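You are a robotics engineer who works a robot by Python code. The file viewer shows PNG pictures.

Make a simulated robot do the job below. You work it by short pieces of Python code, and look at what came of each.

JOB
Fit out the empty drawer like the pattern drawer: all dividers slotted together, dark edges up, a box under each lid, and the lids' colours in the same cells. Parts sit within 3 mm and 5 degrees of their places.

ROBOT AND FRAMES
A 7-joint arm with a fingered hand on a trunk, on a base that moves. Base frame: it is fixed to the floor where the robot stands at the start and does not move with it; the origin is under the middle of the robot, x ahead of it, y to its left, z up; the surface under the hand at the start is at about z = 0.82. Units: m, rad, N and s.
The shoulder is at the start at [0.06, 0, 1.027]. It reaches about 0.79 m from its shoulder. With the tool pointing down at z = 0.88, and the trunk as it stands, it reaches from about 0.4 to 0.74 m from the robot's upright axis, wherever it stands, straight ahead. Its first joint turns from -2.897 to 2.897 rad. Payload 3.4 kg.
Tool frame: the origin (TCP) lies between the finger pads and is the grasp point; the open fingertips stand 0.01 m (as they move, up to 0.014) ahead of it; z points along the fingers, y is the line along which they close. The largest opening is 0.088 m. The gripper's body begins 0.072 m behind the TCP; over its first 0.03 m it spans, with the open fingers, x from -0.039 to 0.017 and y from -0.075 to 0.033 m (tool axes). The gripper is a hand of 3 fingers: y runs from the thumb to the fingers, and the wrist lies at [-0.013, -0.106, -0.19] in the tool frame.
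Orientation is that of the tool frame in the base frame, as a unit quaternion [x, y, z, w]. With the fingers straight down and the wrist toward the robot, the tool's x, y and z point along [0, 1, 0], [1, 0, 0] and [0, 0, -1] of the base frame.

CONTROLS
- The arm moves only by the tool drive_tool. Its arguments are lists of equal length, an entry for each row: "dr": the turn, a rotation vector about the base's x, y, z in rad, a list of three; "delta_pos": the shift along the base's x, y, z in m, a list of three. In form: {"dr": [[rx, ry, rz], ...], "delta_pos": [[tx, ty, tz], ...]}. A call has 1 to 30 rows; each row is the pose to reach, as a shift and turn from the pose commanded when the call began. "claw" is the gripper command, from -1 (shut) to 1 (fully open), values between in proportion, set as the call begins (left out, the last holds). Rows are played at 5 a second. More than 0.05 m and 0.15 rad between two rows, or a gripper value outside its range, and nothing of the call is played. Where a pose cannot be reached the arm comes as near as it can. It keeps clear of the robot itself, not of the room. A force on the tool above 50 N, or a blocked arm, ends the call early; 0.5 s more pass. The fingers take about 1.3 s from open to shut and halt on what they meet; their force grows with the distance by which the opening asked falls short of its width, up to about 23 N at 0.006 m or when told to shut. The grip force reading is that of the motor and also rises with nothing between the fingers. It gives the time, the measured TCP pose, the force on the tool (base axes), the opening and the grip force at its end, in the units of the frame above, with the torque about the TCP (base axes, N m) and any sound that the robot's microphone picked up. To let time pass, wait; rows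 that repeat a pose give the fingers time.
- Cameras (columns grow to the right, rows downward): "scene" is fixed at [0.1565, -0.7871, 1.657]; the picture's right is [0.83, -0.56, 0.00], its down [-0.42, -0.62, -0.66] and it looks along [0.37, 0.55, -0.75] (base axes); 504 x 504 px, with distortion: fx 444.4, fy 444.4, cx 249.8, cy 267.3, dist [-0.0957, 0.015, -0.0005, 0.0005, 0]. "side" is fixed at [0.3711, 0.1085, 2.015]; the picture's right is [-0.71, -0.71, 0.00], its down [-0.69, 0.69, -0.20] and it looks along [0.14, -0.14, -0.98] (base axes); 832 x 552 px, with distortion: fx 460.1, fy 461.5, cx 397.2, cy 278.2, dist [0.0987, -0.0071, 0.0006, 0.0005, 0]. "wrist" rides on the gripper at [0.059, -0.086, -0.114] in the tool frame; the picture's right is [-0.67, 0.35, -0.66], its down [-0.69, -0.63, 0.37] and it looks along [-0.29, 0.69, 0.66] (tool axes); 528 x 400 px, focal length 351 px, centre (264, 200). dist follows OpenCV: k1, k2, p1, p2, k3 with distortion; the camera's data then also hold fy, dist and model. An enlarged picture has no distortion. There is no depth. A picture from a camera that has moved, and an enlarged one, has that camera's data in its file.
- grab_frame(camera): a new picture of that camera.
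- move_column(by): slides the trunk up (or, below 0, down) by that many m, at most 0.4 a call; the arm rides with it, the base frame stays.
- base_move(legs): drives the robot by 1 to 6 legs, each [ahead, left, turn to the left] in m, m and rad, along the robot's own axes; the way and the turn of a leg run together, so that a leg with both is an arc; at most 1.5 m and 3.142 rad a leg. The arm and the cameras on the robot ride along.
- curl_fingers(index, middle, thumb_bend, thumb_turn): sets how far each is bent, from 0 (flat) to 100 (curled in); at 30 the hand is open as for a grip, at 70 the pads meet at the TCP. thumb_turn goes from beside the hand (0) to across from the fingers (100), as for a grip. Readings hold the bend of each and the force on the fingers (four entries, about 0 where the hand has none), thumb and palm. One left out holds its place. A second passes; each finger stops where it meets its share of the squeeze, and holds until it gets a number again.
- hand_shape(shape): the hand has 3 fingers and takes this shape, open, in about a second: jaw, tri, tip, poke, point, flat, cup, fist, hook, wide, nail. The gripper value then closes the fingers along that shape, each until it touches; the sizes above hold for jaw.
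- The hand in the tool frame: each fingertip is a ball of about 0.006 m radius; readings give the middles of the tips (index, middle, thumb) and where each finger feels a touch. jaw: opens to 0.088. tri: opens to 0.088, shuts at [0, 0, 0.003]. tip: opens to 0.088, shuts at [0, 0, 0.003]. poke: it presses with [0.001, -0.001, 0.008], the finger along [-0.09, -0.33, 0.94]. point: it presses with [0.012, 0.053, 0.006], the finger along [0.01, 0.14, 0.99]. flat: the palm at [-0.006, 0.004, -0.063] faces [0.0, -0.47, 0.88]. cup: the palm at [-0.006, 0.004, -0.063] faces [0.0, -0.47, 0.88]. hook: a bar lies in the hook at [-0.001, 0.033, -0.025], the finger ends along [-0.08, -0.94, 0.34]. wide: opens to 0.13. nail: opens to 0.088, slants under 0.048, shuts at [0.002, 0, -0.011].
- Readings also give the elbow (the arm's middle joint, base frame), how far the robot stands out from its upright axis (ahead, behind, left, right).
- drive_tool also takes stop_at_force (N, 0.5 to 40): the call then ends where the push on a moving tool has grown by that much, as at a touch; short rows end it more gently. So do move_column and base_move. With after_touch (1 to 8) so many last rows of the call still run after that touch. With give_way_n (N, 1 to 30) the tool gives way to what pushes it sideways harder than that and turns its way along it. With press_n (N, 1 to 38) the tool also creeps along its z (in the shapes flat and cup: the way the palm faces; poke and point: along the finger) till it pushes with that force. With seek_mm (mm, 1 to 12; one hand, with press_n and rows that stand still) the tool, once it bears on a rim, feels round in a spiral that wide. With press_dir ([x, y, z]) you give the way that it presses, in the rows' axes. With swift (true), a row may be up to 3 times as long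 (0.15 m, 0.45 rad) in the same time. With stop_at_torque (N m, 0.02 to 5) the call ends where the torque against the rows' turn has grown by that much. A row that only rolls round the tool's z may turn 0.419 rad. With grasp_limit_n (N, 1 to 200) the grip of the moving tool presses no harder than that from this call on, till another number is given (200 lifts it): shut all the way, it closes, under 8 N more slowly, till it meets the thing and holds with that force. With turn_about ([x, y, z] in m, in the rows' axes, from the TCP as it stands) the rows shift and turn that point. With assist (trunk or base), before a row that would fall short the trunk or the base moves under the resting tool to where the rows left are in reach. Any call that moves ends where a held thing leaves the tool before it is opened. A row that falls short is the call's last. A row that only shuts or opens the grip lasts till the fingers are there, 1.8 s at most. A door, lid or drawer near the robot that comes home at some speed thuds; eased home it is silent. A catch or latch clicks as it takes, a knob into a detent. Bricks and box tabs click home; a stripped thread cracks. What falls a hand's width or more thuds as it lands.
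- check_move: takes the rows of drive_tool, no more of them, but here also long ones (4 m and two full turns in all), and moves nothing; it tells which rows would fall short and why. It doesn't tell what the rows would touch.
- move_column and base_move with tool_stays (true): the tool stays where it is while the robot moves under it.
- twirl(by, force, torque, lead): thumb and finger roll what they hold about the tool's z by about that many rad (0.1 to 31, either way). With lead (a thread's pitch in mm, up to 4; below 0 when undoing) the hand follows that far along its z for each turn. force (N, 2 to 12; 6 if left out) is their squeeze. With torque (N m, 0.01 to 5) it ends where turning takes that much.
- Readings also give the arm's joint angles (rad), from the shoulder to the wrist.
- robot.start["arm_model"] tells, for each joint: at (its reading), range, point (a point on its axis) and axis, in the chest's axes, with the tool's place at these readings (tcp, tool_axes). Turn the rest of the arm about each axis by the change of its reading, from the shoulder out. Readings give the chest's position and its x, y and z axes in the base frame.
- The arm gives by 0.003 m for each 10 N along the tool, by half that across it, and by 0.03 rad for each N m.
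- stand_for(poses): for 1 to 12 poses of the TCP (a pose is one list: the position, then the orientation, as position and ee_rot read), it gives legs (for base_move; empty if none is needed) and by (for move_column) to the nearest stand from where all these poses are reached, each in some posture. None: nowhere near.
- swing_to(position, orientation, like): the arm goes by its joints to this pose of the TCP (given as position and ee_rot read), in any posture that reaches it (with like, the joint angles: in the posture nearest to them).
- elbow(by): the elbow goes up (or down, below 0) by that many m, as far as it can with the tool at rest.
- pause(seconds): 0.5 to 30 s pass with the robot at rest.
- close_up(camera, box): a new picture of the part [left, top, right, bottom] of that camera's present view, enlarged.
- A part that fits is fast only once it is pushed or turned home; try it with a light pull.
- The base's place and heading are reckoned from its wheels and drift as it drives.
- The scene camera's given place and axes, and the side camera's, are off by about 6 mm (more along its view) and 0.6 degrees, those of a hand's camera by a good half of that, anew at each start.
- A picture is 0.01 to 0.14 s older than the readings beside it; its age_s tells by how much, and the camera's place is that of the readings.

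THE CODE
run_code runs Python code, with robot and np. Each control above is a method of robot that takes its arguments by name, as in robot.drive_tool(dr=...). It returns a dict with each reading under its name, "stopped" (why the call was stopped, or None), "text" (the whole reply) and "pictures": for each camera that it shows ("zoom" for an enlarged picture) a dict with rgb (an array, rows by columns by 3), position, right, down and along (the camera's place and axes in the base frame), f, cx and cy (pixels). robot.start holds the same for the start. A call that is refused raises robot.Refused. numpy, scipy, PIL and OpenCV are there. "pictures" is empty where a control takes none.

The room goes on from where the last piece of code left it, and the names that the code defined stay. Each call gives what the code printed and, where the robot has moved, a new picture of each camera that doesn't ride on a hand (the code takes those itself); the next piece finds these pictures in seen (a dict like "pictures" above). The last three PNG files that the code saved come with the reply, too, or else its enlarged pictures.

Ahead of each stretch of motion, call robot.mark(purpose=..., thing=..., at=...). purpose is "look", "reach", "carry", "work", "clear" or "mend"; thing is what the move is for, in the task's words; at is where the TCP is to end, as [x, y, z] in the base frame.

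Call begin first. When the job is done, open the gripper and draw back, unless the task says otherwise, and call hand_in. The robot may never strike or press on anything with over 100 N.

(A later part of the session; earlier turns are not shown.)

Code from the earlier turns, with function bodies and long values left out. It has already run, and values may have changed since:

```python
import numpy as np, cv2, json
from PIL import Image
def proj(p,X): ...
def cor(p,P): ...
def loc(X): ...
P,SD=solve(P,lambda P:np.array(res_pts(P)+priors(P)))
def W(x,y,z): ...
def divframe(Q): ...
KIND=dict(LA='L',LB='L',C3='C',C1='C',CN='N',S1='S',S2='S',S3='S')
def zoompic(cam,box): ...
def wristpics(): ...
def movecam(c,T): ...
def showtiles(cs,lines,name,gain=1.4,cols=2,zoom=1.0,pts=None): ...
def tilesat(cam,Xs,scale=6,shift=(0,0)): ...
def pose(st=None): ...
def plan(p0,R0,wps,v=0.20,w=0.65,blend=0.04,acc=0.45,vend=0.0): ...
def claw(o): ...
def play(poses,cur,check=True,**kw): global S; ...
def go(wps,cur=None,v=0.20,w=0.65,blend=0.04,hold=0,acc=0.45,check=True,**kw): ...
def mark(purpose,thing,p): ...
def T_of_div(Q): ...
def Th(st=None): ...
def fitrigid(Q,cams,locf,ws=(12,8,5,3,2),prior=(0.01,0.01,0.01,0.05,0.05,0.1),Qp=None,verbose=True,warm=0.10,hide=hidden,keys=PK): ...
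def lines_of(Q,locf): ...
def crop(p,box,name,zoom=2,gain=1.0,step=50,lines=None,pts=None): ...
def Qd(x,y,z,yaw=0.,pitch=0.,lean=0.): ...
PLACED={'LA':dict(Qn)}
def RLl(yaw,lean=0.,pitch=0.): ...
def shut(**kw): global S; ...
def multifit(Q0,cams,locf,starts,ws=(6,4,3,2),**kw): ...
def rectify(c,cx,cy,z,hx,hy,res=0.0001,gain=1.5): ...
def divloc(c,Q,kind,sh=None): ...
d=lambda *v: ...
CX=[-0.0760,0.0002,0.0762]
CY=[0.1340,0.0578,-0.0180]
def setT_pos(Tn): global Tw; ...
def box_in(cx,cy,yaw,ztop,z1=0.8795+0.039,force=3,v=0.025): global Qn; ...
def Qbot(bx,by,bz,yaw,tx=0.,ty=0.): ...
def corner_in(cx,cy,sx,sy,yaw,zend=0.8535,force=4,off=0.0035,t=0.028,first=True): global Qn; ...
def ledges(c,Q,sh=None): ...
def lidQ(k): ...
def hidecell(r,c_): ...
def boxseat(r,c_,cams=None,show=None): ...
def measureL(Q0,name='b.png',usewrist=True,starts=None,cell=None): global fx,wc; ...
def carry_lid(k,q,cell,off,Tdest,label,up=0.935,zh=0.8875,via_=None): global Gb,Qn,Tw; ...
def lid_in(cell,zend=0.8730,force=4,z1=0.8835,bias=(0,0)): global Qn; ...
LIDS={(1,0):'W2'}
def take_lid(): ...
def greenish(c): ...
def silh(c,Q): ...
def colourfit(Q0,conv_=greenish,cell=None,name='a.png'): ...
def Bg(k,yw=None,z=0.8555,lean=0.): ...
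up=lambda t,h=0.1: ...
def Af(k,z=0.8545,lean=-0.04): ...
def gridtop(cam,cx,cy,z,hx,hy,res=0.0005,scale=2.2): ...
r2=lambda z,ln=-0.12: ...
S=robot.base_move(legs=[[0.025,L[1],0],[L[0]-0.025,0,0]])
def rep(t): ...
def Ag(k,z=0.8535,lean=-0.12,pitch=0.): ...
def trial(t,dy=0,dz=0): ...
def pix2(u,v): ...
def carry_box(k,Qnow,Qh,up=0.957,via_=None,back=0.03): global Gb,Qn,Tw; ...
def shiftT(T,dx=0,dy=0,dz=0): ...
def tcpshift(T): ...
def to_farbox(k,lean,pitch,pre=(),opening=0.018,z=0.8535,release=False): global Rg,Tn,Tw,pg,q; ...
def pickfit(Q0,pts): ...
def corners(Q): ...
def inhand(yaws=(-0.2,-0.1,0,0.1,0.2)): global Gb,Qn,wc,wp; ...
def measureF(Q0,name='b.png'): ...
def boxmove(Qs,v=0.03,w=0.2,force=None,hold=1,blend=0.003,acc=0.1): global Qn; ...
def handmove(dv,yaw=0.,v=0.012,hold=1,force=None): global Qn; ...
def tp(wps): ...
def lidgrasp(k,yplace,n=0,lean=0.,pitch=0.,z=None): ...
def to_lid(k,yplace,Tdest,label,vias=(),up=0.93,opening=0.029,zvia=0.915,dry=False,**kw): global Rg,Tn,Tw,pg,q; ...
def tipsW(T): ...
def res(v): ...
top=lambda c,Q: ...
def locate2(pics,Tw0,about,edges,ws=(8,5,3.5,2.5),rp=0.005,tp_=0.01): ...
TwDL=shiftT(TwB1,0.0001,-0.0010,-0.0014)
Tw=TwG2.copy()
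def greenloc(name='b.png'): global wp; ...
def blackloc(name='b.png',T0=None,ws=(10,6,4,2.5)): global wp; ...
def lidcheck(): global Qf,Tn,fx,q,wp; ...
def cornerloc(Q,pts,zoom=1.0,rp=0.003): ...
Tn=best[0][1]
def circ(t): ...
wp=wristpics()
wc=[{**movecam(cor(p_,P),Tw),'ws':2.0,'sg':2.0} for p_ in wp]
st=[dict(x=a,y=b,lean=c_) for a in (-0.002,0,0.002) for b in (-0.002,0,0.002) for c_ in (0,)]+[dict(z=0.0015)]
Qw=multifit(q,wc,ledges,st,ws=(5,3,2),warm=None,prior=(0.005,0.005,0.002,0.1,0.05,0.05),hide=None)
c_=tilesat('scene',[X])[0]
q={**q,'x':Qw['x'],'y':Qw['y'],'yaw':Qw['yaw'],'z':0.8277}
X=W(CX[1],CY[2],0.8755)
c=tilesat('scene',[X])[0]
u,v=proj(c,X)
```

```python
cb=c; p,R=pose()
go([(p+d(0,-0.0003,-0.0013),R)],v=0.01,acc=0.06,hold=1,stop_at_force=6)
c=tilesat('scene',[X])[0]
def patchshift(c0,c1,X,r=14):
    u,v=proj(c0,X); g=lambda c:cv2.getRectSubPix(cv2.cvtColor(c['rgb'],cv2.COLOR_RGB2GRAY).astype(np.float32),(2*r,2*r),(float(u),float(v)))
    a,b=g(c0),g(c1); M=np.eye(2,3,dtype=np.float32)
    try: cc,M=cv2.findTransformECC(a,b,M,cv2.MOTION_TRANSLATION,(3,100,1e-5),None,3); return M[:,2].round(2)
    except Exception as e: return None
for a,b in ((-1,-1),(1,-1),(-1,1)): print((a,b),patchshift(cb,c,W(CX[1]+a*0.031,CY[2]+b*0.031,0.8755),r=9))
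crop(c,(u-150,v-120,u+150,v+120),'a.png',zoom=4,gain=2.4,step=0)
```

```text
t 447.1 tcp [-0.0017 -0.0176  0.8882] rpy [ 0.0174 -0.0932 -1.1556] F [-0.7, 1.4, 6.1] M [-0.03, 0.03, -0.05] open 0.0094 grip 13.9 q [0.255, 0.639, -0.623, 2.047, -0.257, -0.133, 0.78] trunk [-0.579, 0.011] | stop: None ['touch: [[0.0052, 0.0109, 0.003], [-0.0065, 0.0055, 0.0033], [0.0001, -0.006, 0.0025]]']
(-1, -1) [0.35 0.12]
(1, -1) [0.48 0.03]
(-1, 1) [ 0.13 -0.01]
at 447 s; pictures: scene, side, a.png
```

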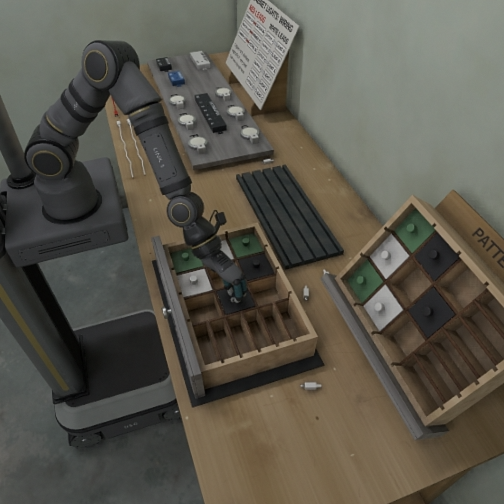

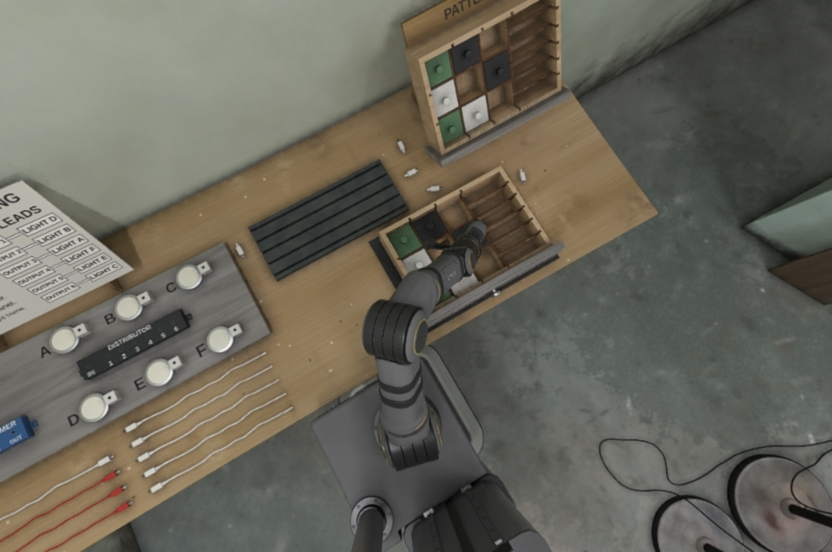

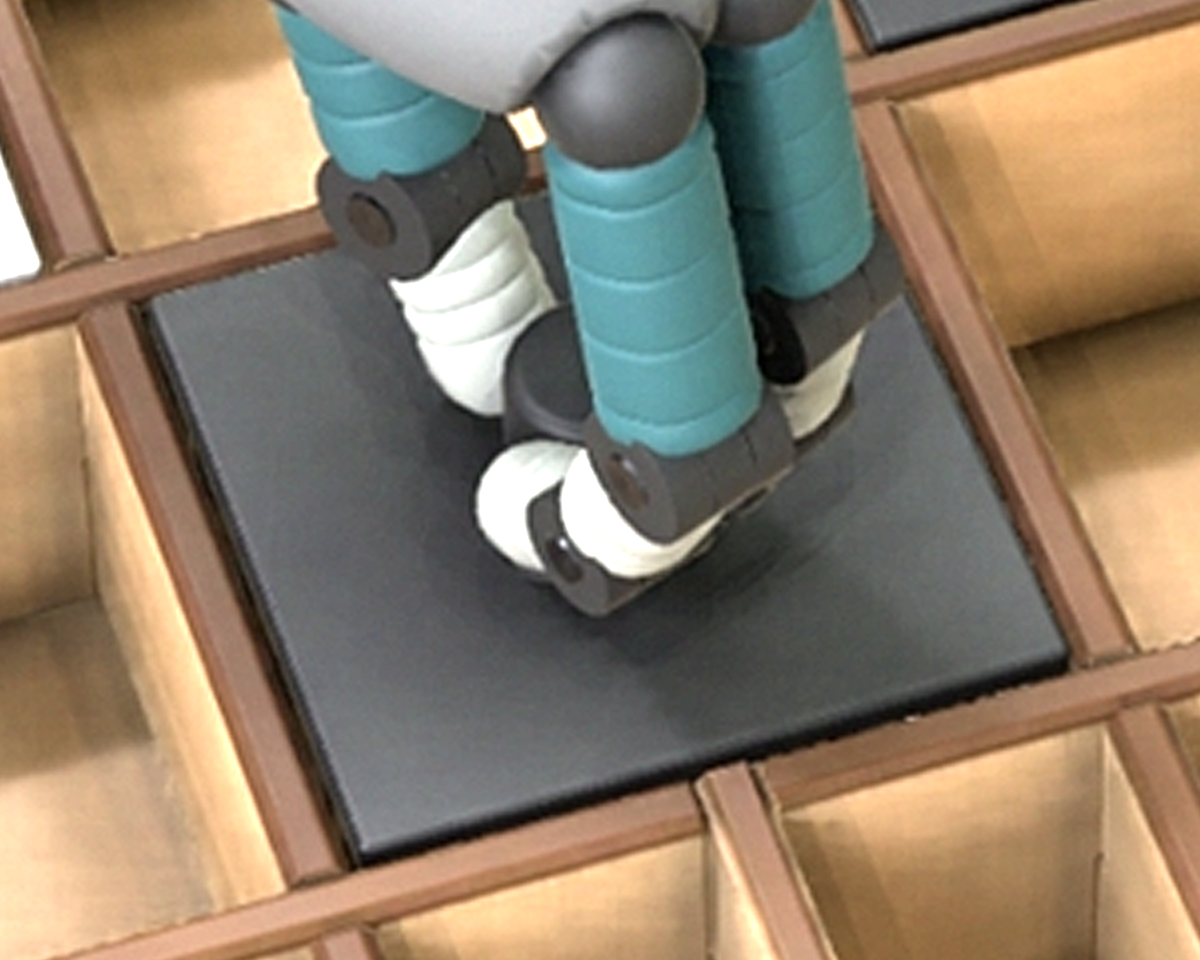

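```python
LIDS[(1,2)]='B2'
p,R=pose(); l=loc(p); end=(W(0.03,0.30,1.03),RLl(-0.7,0.,0.))
print(tp([(W(l[0],l[1],0.94),R),end]))
mark('clear','black lid',end[0])
F=np.array(S['contact_force']); cur=(p-[0,0,0.00045*max(0,F[2])],R)
ps=[(p,R)]*2+plan(p,R,[(W(l[0],l[1],0.955),R),end],blend=0.035)
k=next(i for i,t in enumerate(ps) if t[0][2]>0.925)+1
play(ps[:k],cur,claw=claw(0.029))
play(ps[k:],ps[k-1],claw=1)
```

```text
ok
t 448.7 tcp [-0.0005 -0.0019  0.9528] rpy [ 0.0136 -0.081  -1.1394] F [0.0, -0.1, 0.1] M [0.04, -0.03, 0.01] open 0.0286 grip 0.1 q [0.187, 0.393, -0.667, 2.089, -0.309, 0.056, 0.717] trunk [-0.579, 0.011] | stop: None []
t 451.2 tcp [0.0297 0.3014 1.028 ] rpy [ 0.0001  0.0008 -0.7065] F [0.4, 0.3, -0.2] M [0.04, -0.01, 0.01] open 0.0807 grip 0.1 q [-2.117, 0.421, -2.196, 2.395, -0.101, 0.48, 0.757] trunk [-0.579, 0.011] | stop: None []
at 451 s; pictures: scene, side
```

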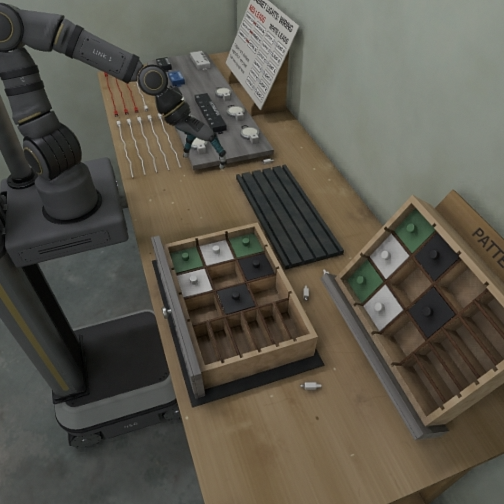

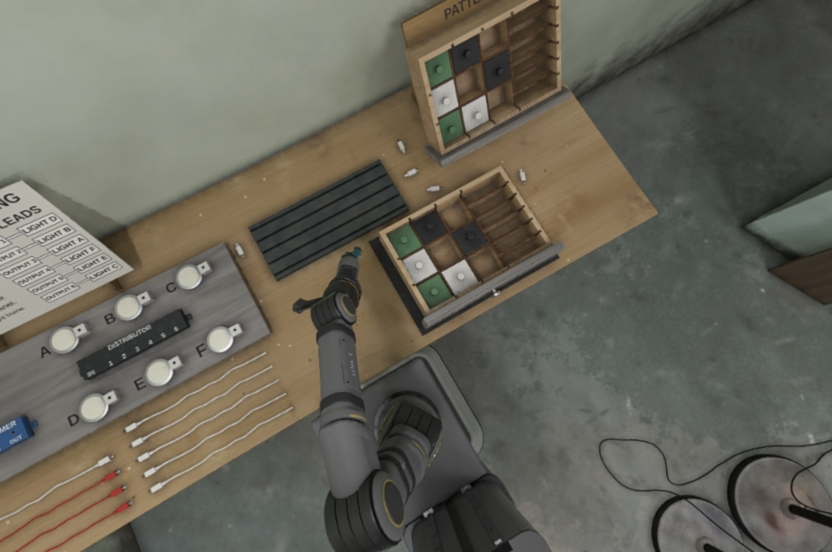

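```python
def big(cam,box,nx,ny,zoom=1.0,gain=1.5):
    l,t,r_,b=box; rows=[]
    for j in range(ny):
        row=[]
        for i in range(nx):
            z=zoompic(cam,[l+(r_-l)*i/nx,t+(b-t)*j/ny,l+(r_-l)*(i+1)/nx,t+(b-t)*(j+1)/ny]); row.append(z['rgb'])
        rows.append(np.hstack(row))
    return np.clip(np.vstack(rows).astype(float)*gain,0,255).astype(np.uint8)
a=big('scene',[144,216,336,408],2,2,gain=1.6); b=big('scene',[312,192,504,384+48],2,2,gain=1.6) if False else None
Image.fromarray(a).resize((1500,1500),Image.LANCZOS).save('a.png')
z1=zoompic('side',[350,150,590,340])['rgb']; z2=zoompic('side',[380,0,620,190])['rgb']; print(z1.shape,z2.shape)
Image.fromarray(np.clip(np.hstack([z1,z2]).astype(float)*1.35,0,255).astype(np.uint8)).resize((int(z1.shape[1]*2*1.3),int(z1.shape[0]*1.3)),Image.LANCZOS).save('b.png')
z3=zoompic('scene',[312,190,504,440])['rgb']; Image.fromarray(np.clip(z3.astype(float)*1.6,0,255).astype(np.uint8)).resize((z3.shape[1]*2,z3.shape[0]*2),Image.LANCZOS).save('c.png')
```

```text
(550, 832, 3) (550, 832, 3)
at 456 s; pictures: a.png, c.png
```

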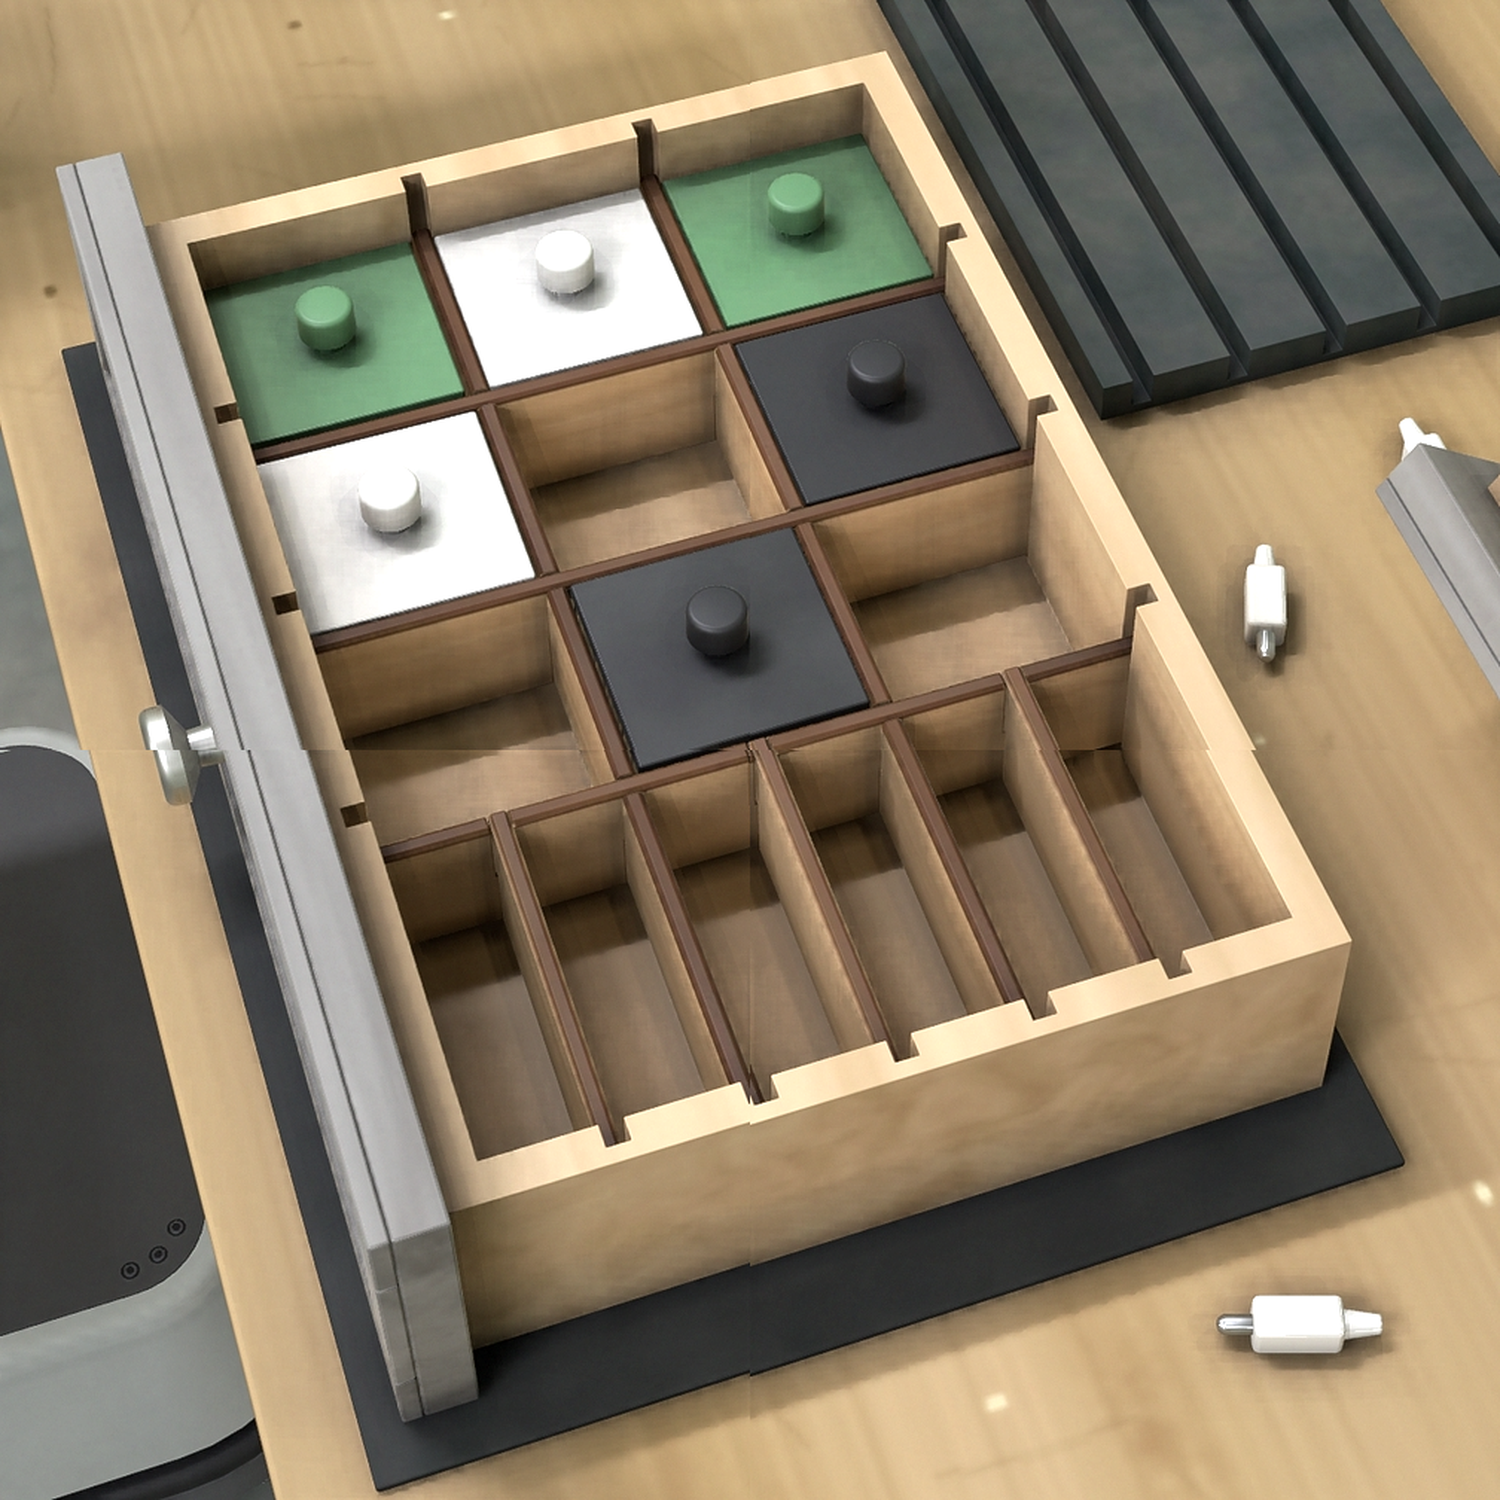

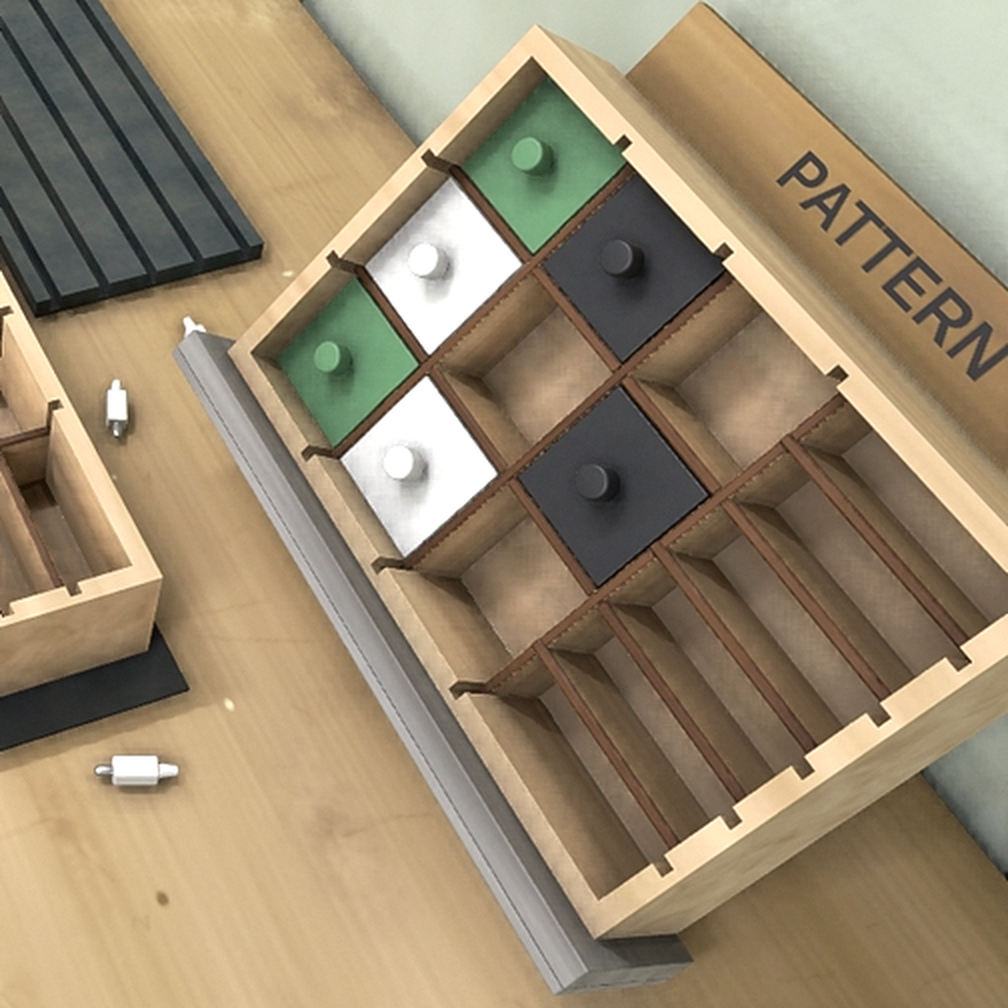

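```python
import os
for f in ('c.png',):
    if os.path.exists(f): os.remove(f)
top=lambda c,Q:[(a+[0,0,-0.0003],b+[0,0,-0.0003],i,0) for a,b,i,s in ledges(c,Q) if a[2]==0]
ims=[]
for cell,k in sorted(LIDS.items()):
    X=W(CX[cell[0]],CY[cell[1]],0.8755); cams=tilesat('scene',[X])+tilesat('side',[X])
    cc=[greenish(c) for c in cams] if k[0]=='G' else cams
    Q=fitrigid(Qd(CX[cell[0]],CY[cell[1]],0.8755,0,0,0),cc,top,ws=(3,2),warm=None,prior=(0.002,0.002,0.002,0.03,0.02,0.02),hide=hidecell(*cell),verbose=False)
    print(cell,k,'off mm',round((Q['x']-CX[cell[0]])*1000,1),round((Q['y']-CY[cell[1]])*1000,1),'z',round(Q['z'],4),'deg',np.degrees([Q['yaw'],Q['pitch'],Q['lean']]).round(1))
    col=[]
    for c,hh in zip(cams,(135,110)):
        u,v=proj(c,X); crop(c,(u-hh,v-hh,u+hh,v+hh),'_t.png',zoom=160/hh,gain=1.5 if k[0]!='W' else 1.1,step=0,lines=lines_of(Qd(CX[cell[0]],CY[cell[1]],0.8755,0,0,0),top)(c)); col.append(np.array(Image.open('_t.png').resize((320,320))))
    ims.append(np.vstack(col))
os.remove('_t.png'); Image.fromarray(np.hstack(ims)).save('a.png')
out=[]
for cam in ('side','scene'):
    now=robot.grab_frame(camera=cam)['pictures'][cam]['rgb'].astype(float); st0=robot.start['pictures'][cam]['rgb'].astype(float)
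    now*=st0.mean((0,1))/now.mean((0,1)); df=cv2.GaussianBlur(np.abs(now-st0).max(2),(0,0),1.0)
    im=(st0*0.8).astype(np.uint8); im[df>22]=(0.5*im[df>22]+0.5*np.array([255,0,255])).astype(np.uint8); out.append(np.pad(im,((0,552-im.shape[0]),(0,0),(0,0))))
Image.fromarray(np.hstack(out)).resize((int(1336*1.45),int(552*1.45))).save('b.png')
```

```text
(0, 0) G1 off mm -0.4 0.5 z 0.8759 deg [ 0.1 -0.  -0. ]
(0, 1) W1 off mm -0.1 -0.0 z 0.8758 deg [-0.2 -0.1  0.1]
(1, 0) W2 off mm -0.6 -0.3 z 0.8758 deg [ 0. -0.  0.]
(1, 2) B2 off mm 0.5 0.9 z 0.8754 deg [0.2 0.1 1.2]
(2, 0) G2 off mm -0.2 -0.2 z 0.876 deg [ 0.1 -0.1 -0. ]
(2, 1) B1 off mm -0.2 0.0 z 0.8761 deg [-0.1 -0.5 -0.7]
at 462 s; pictures: a.png, b.png
```

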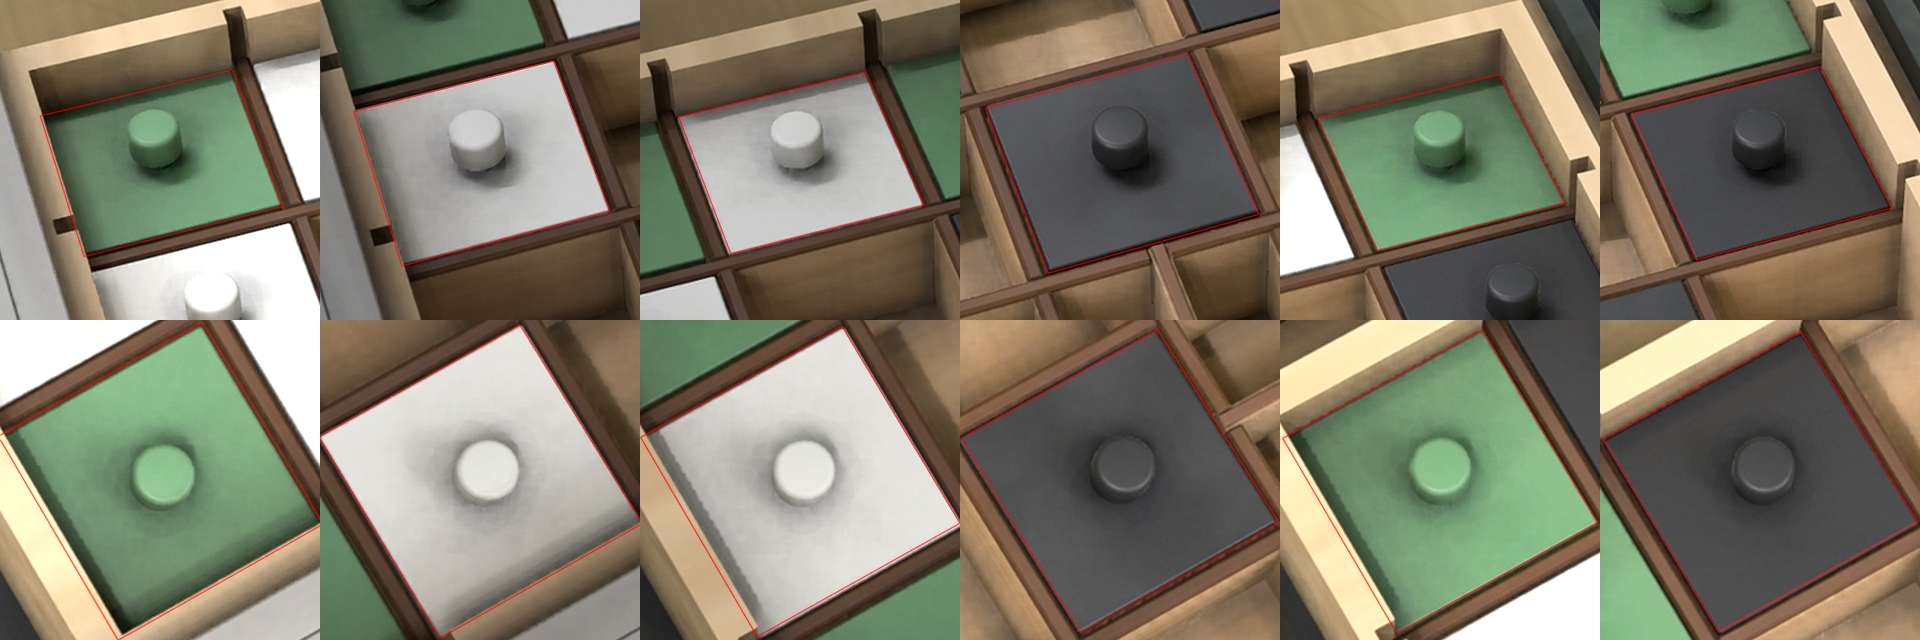

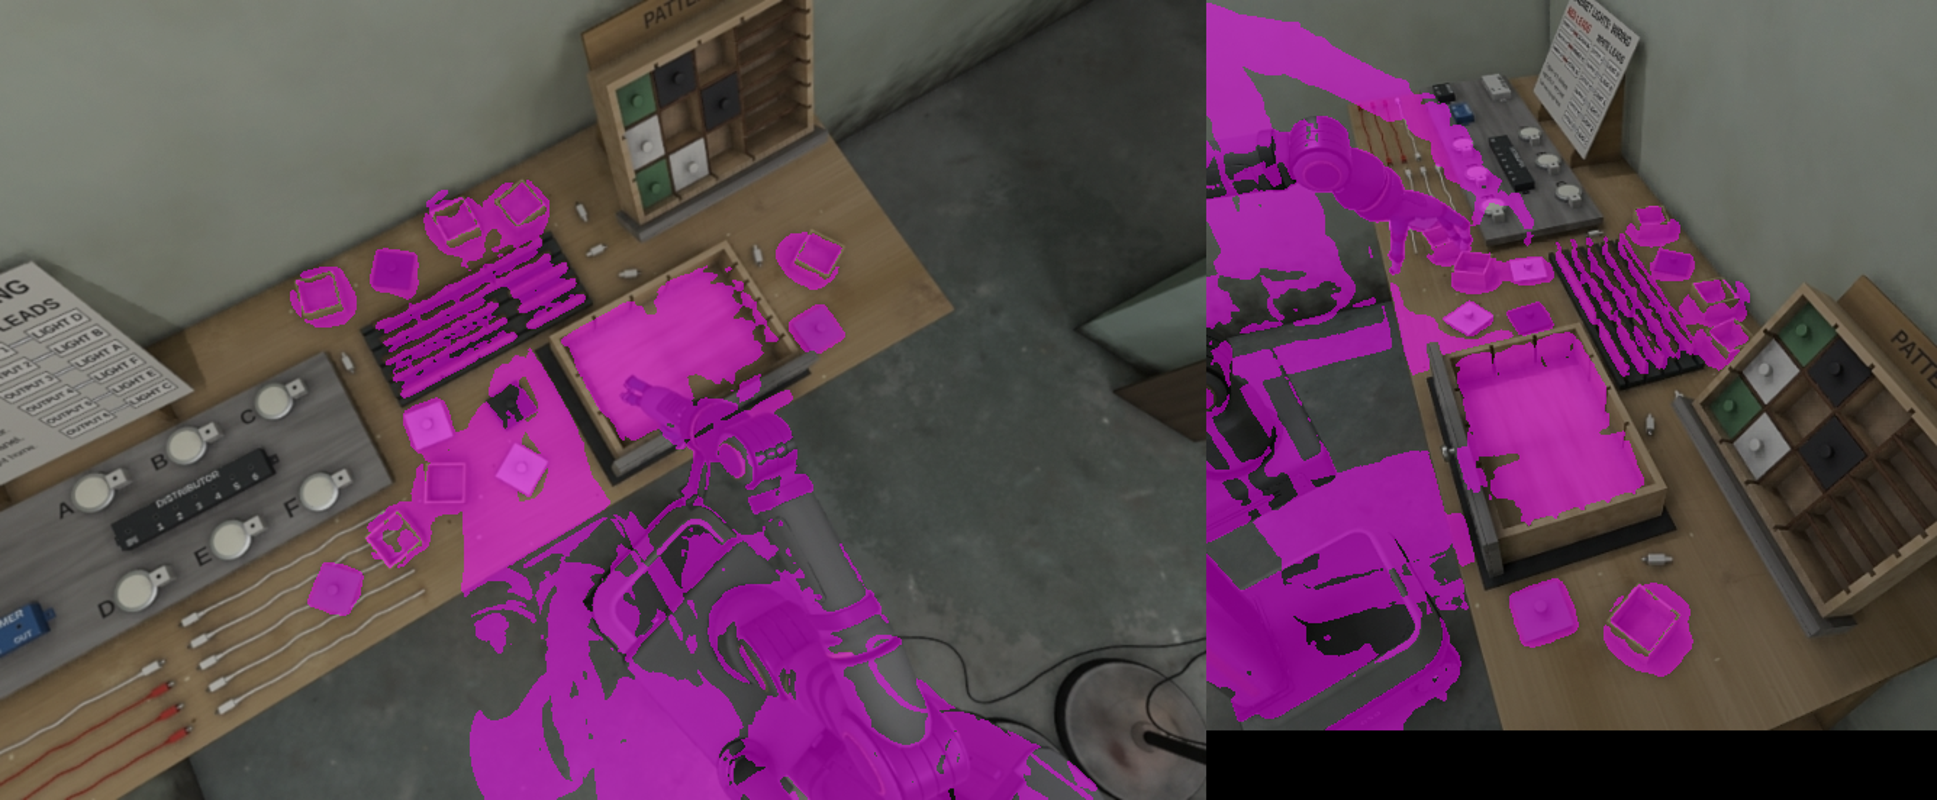

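```python
Xs=[W(x,y,0.876) for x in (-0.055,0.055) for y in (-0.11,0.0,0.11)]
cams=tilesat('scene',Xs)+tilesat('side',Xs)
for k,Q0 in PLACED.items():
    f=lambda c,Q,k=k:[(a,b,i,0) for a,b,i,sg in divloc(c,Q,KIND[k]) if a[2]>-0.003 and b[2]>-0.003 and np.linalg.norm(a-b)>0.01]
    Q=fitrigid(Q0,cams,f,ws=(3,2),warm=None,keys=['z','pitch'],prior=(0.002,0.002,0.003,0.02,0.02,0.02),verbose=False)
    print(k,'x,y',round(Q['x'],4),round(Q['y'],4),'top z',round(Q['z'],4),'tilt deg',round(np.degrees(Q['pitch']),2))
c=tilesat('side',[W(0,0,0.876)],scale=3)[0]
Image.fromarray(rectify(c,0,0,0.876,0.16,0.21,res=0.0003,gain=1.5)).save('a.png')
print(S['opening'],robot.grab_frame(camera='scene')['text'][:200])
```

```text
LA x,y 0.0382 -0.0002 top z 0.8742 tilt deg -1.22
LB x,y -0.0378 -0.0001 top z 0.8715 tilt deg -2.59
C3 x,y 0.0 0.0958 top z 0.8762 tilt deg 0.03
CN x,y -0.0004 -0.0557 top z 0.8761 tilt deg -0.07
C1 x,y -0.0002 0.0197 top z 0.8768 tilt deg 0.06
S3 x,y 0.0761 -0.1132 top z 0.8775 tilt deg 0.78
S2 x,y 0.0003 -0.113 top z 0.8773 tilt deg 1.72
S1 x,y -0.0756 -0.113 top z 0.8785 tilt deg 4.62
0.0807 taken
at 469 s; pictures: a.png
```

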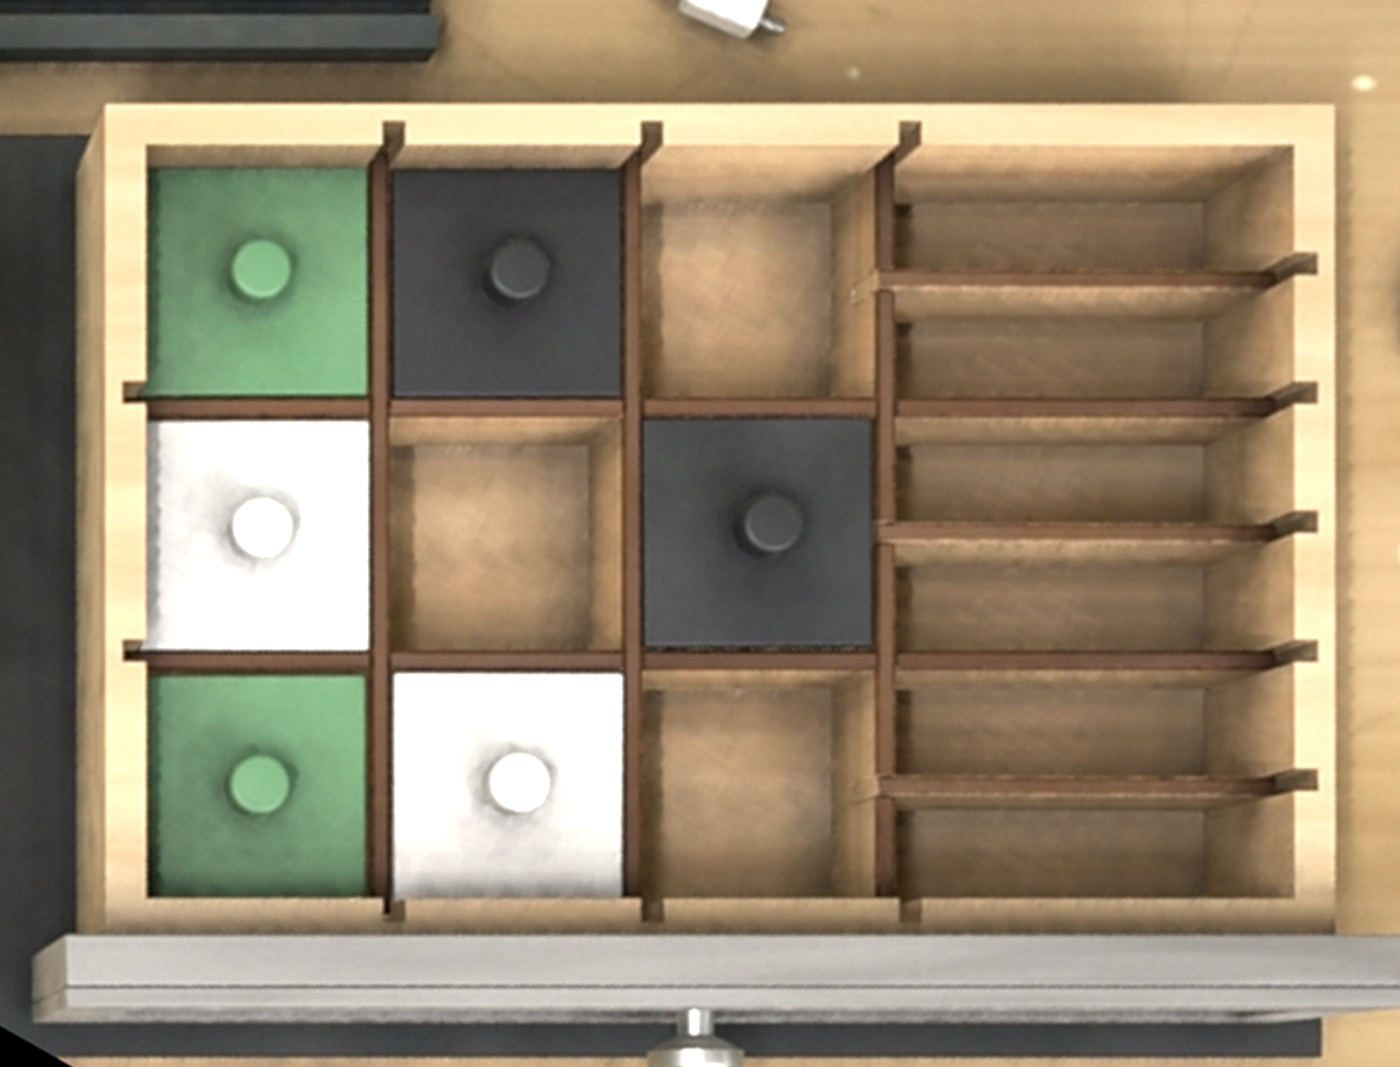

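```python
ims=[]
for x in (0.0761,0.0382,0.0003,-0.0378,-0.0756):
    col=[]
    for cam,y in (('side',-0.172),('scene',-0.0557)):
        X=W(x,y,0.8761); c=tilesat(cam,[X])[0]; u,v=proj(c,X); hh=36 if cam=='side' else 48
        L=[(W(x+s,y-0.0,0.8761),W(x+s,y+(0.02 if cam=='side' else -0.02),0.8761)) for s in (-0.002,0.002)]+[(W(x-0.008,y,0.8761),W(x+0.008,y,0.8761))]
        crop(c,(u-hh,v-hh,u+hh,v+hh),'_t.png',zoom=190/hh,gain=1.8,step=0,lines=L); col.append(np.array(Image.open('_t.png').resize((380,380))))
    ims.append(np.vstack(col))
os.remove('_t.png'); Image.fromarray(np.hstack(ims)).save('a.png')
z=zoompic('wrist',[0,0,528,400])['rgb']; Image.fromarray(np.clip(z*1.5,0,255).astype(np.uint8)).save('b.png')
```

```text
at 473 s; pictures: a.png, b.png
```

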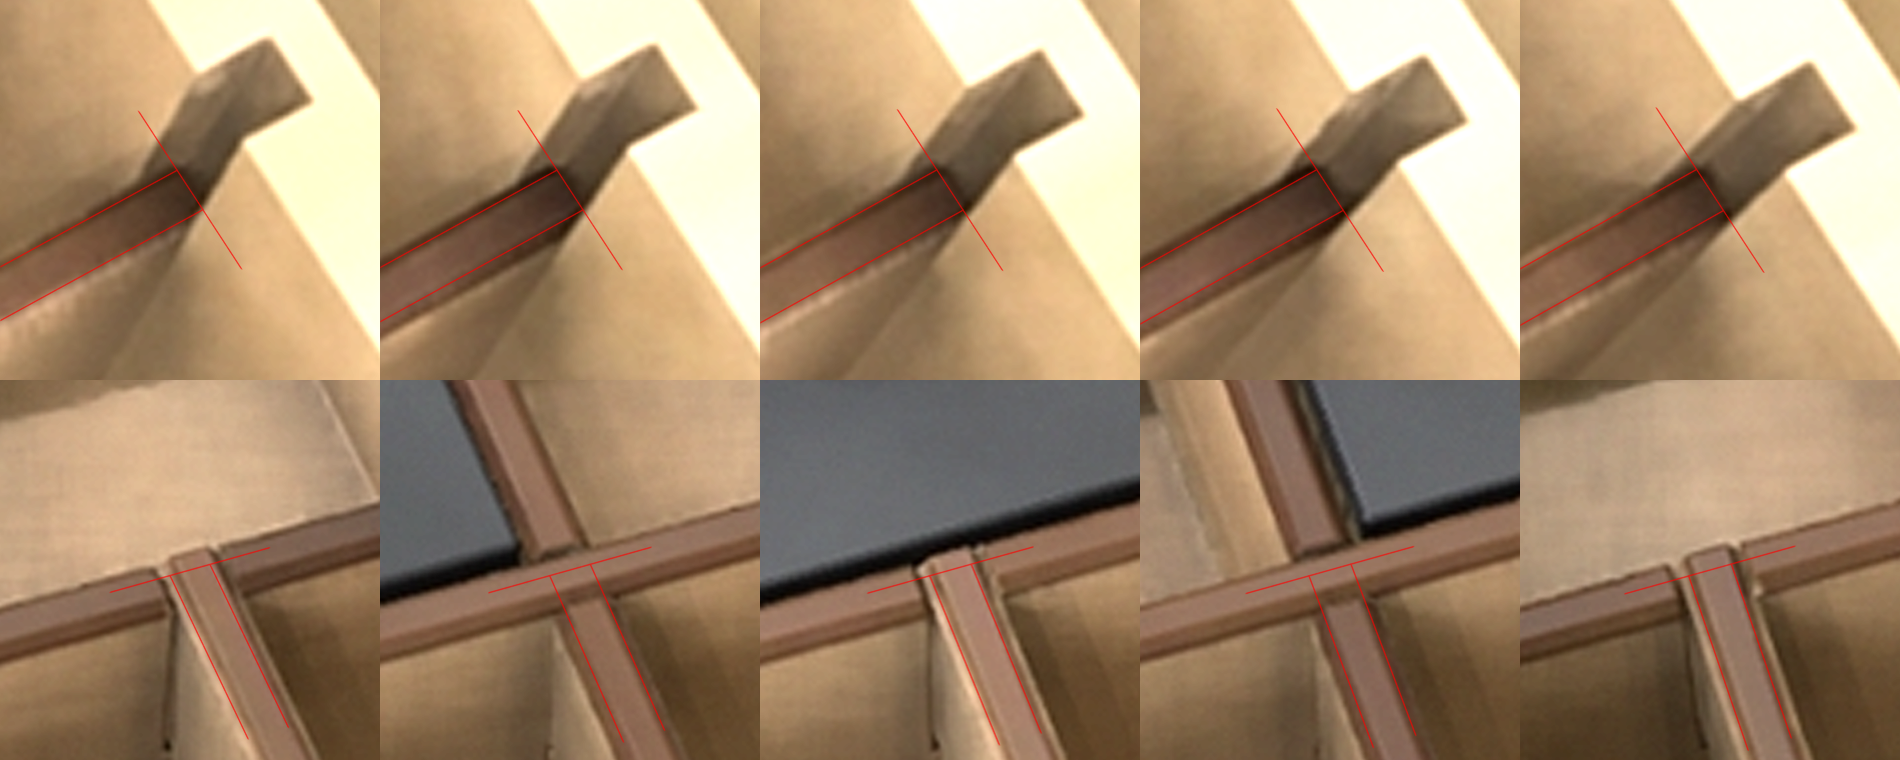

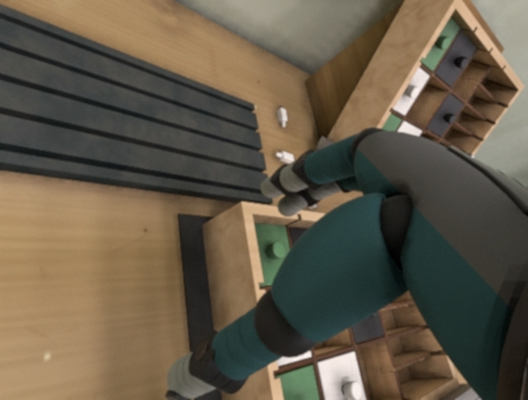

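Request:
hand_in()

```text
Handed in.
```

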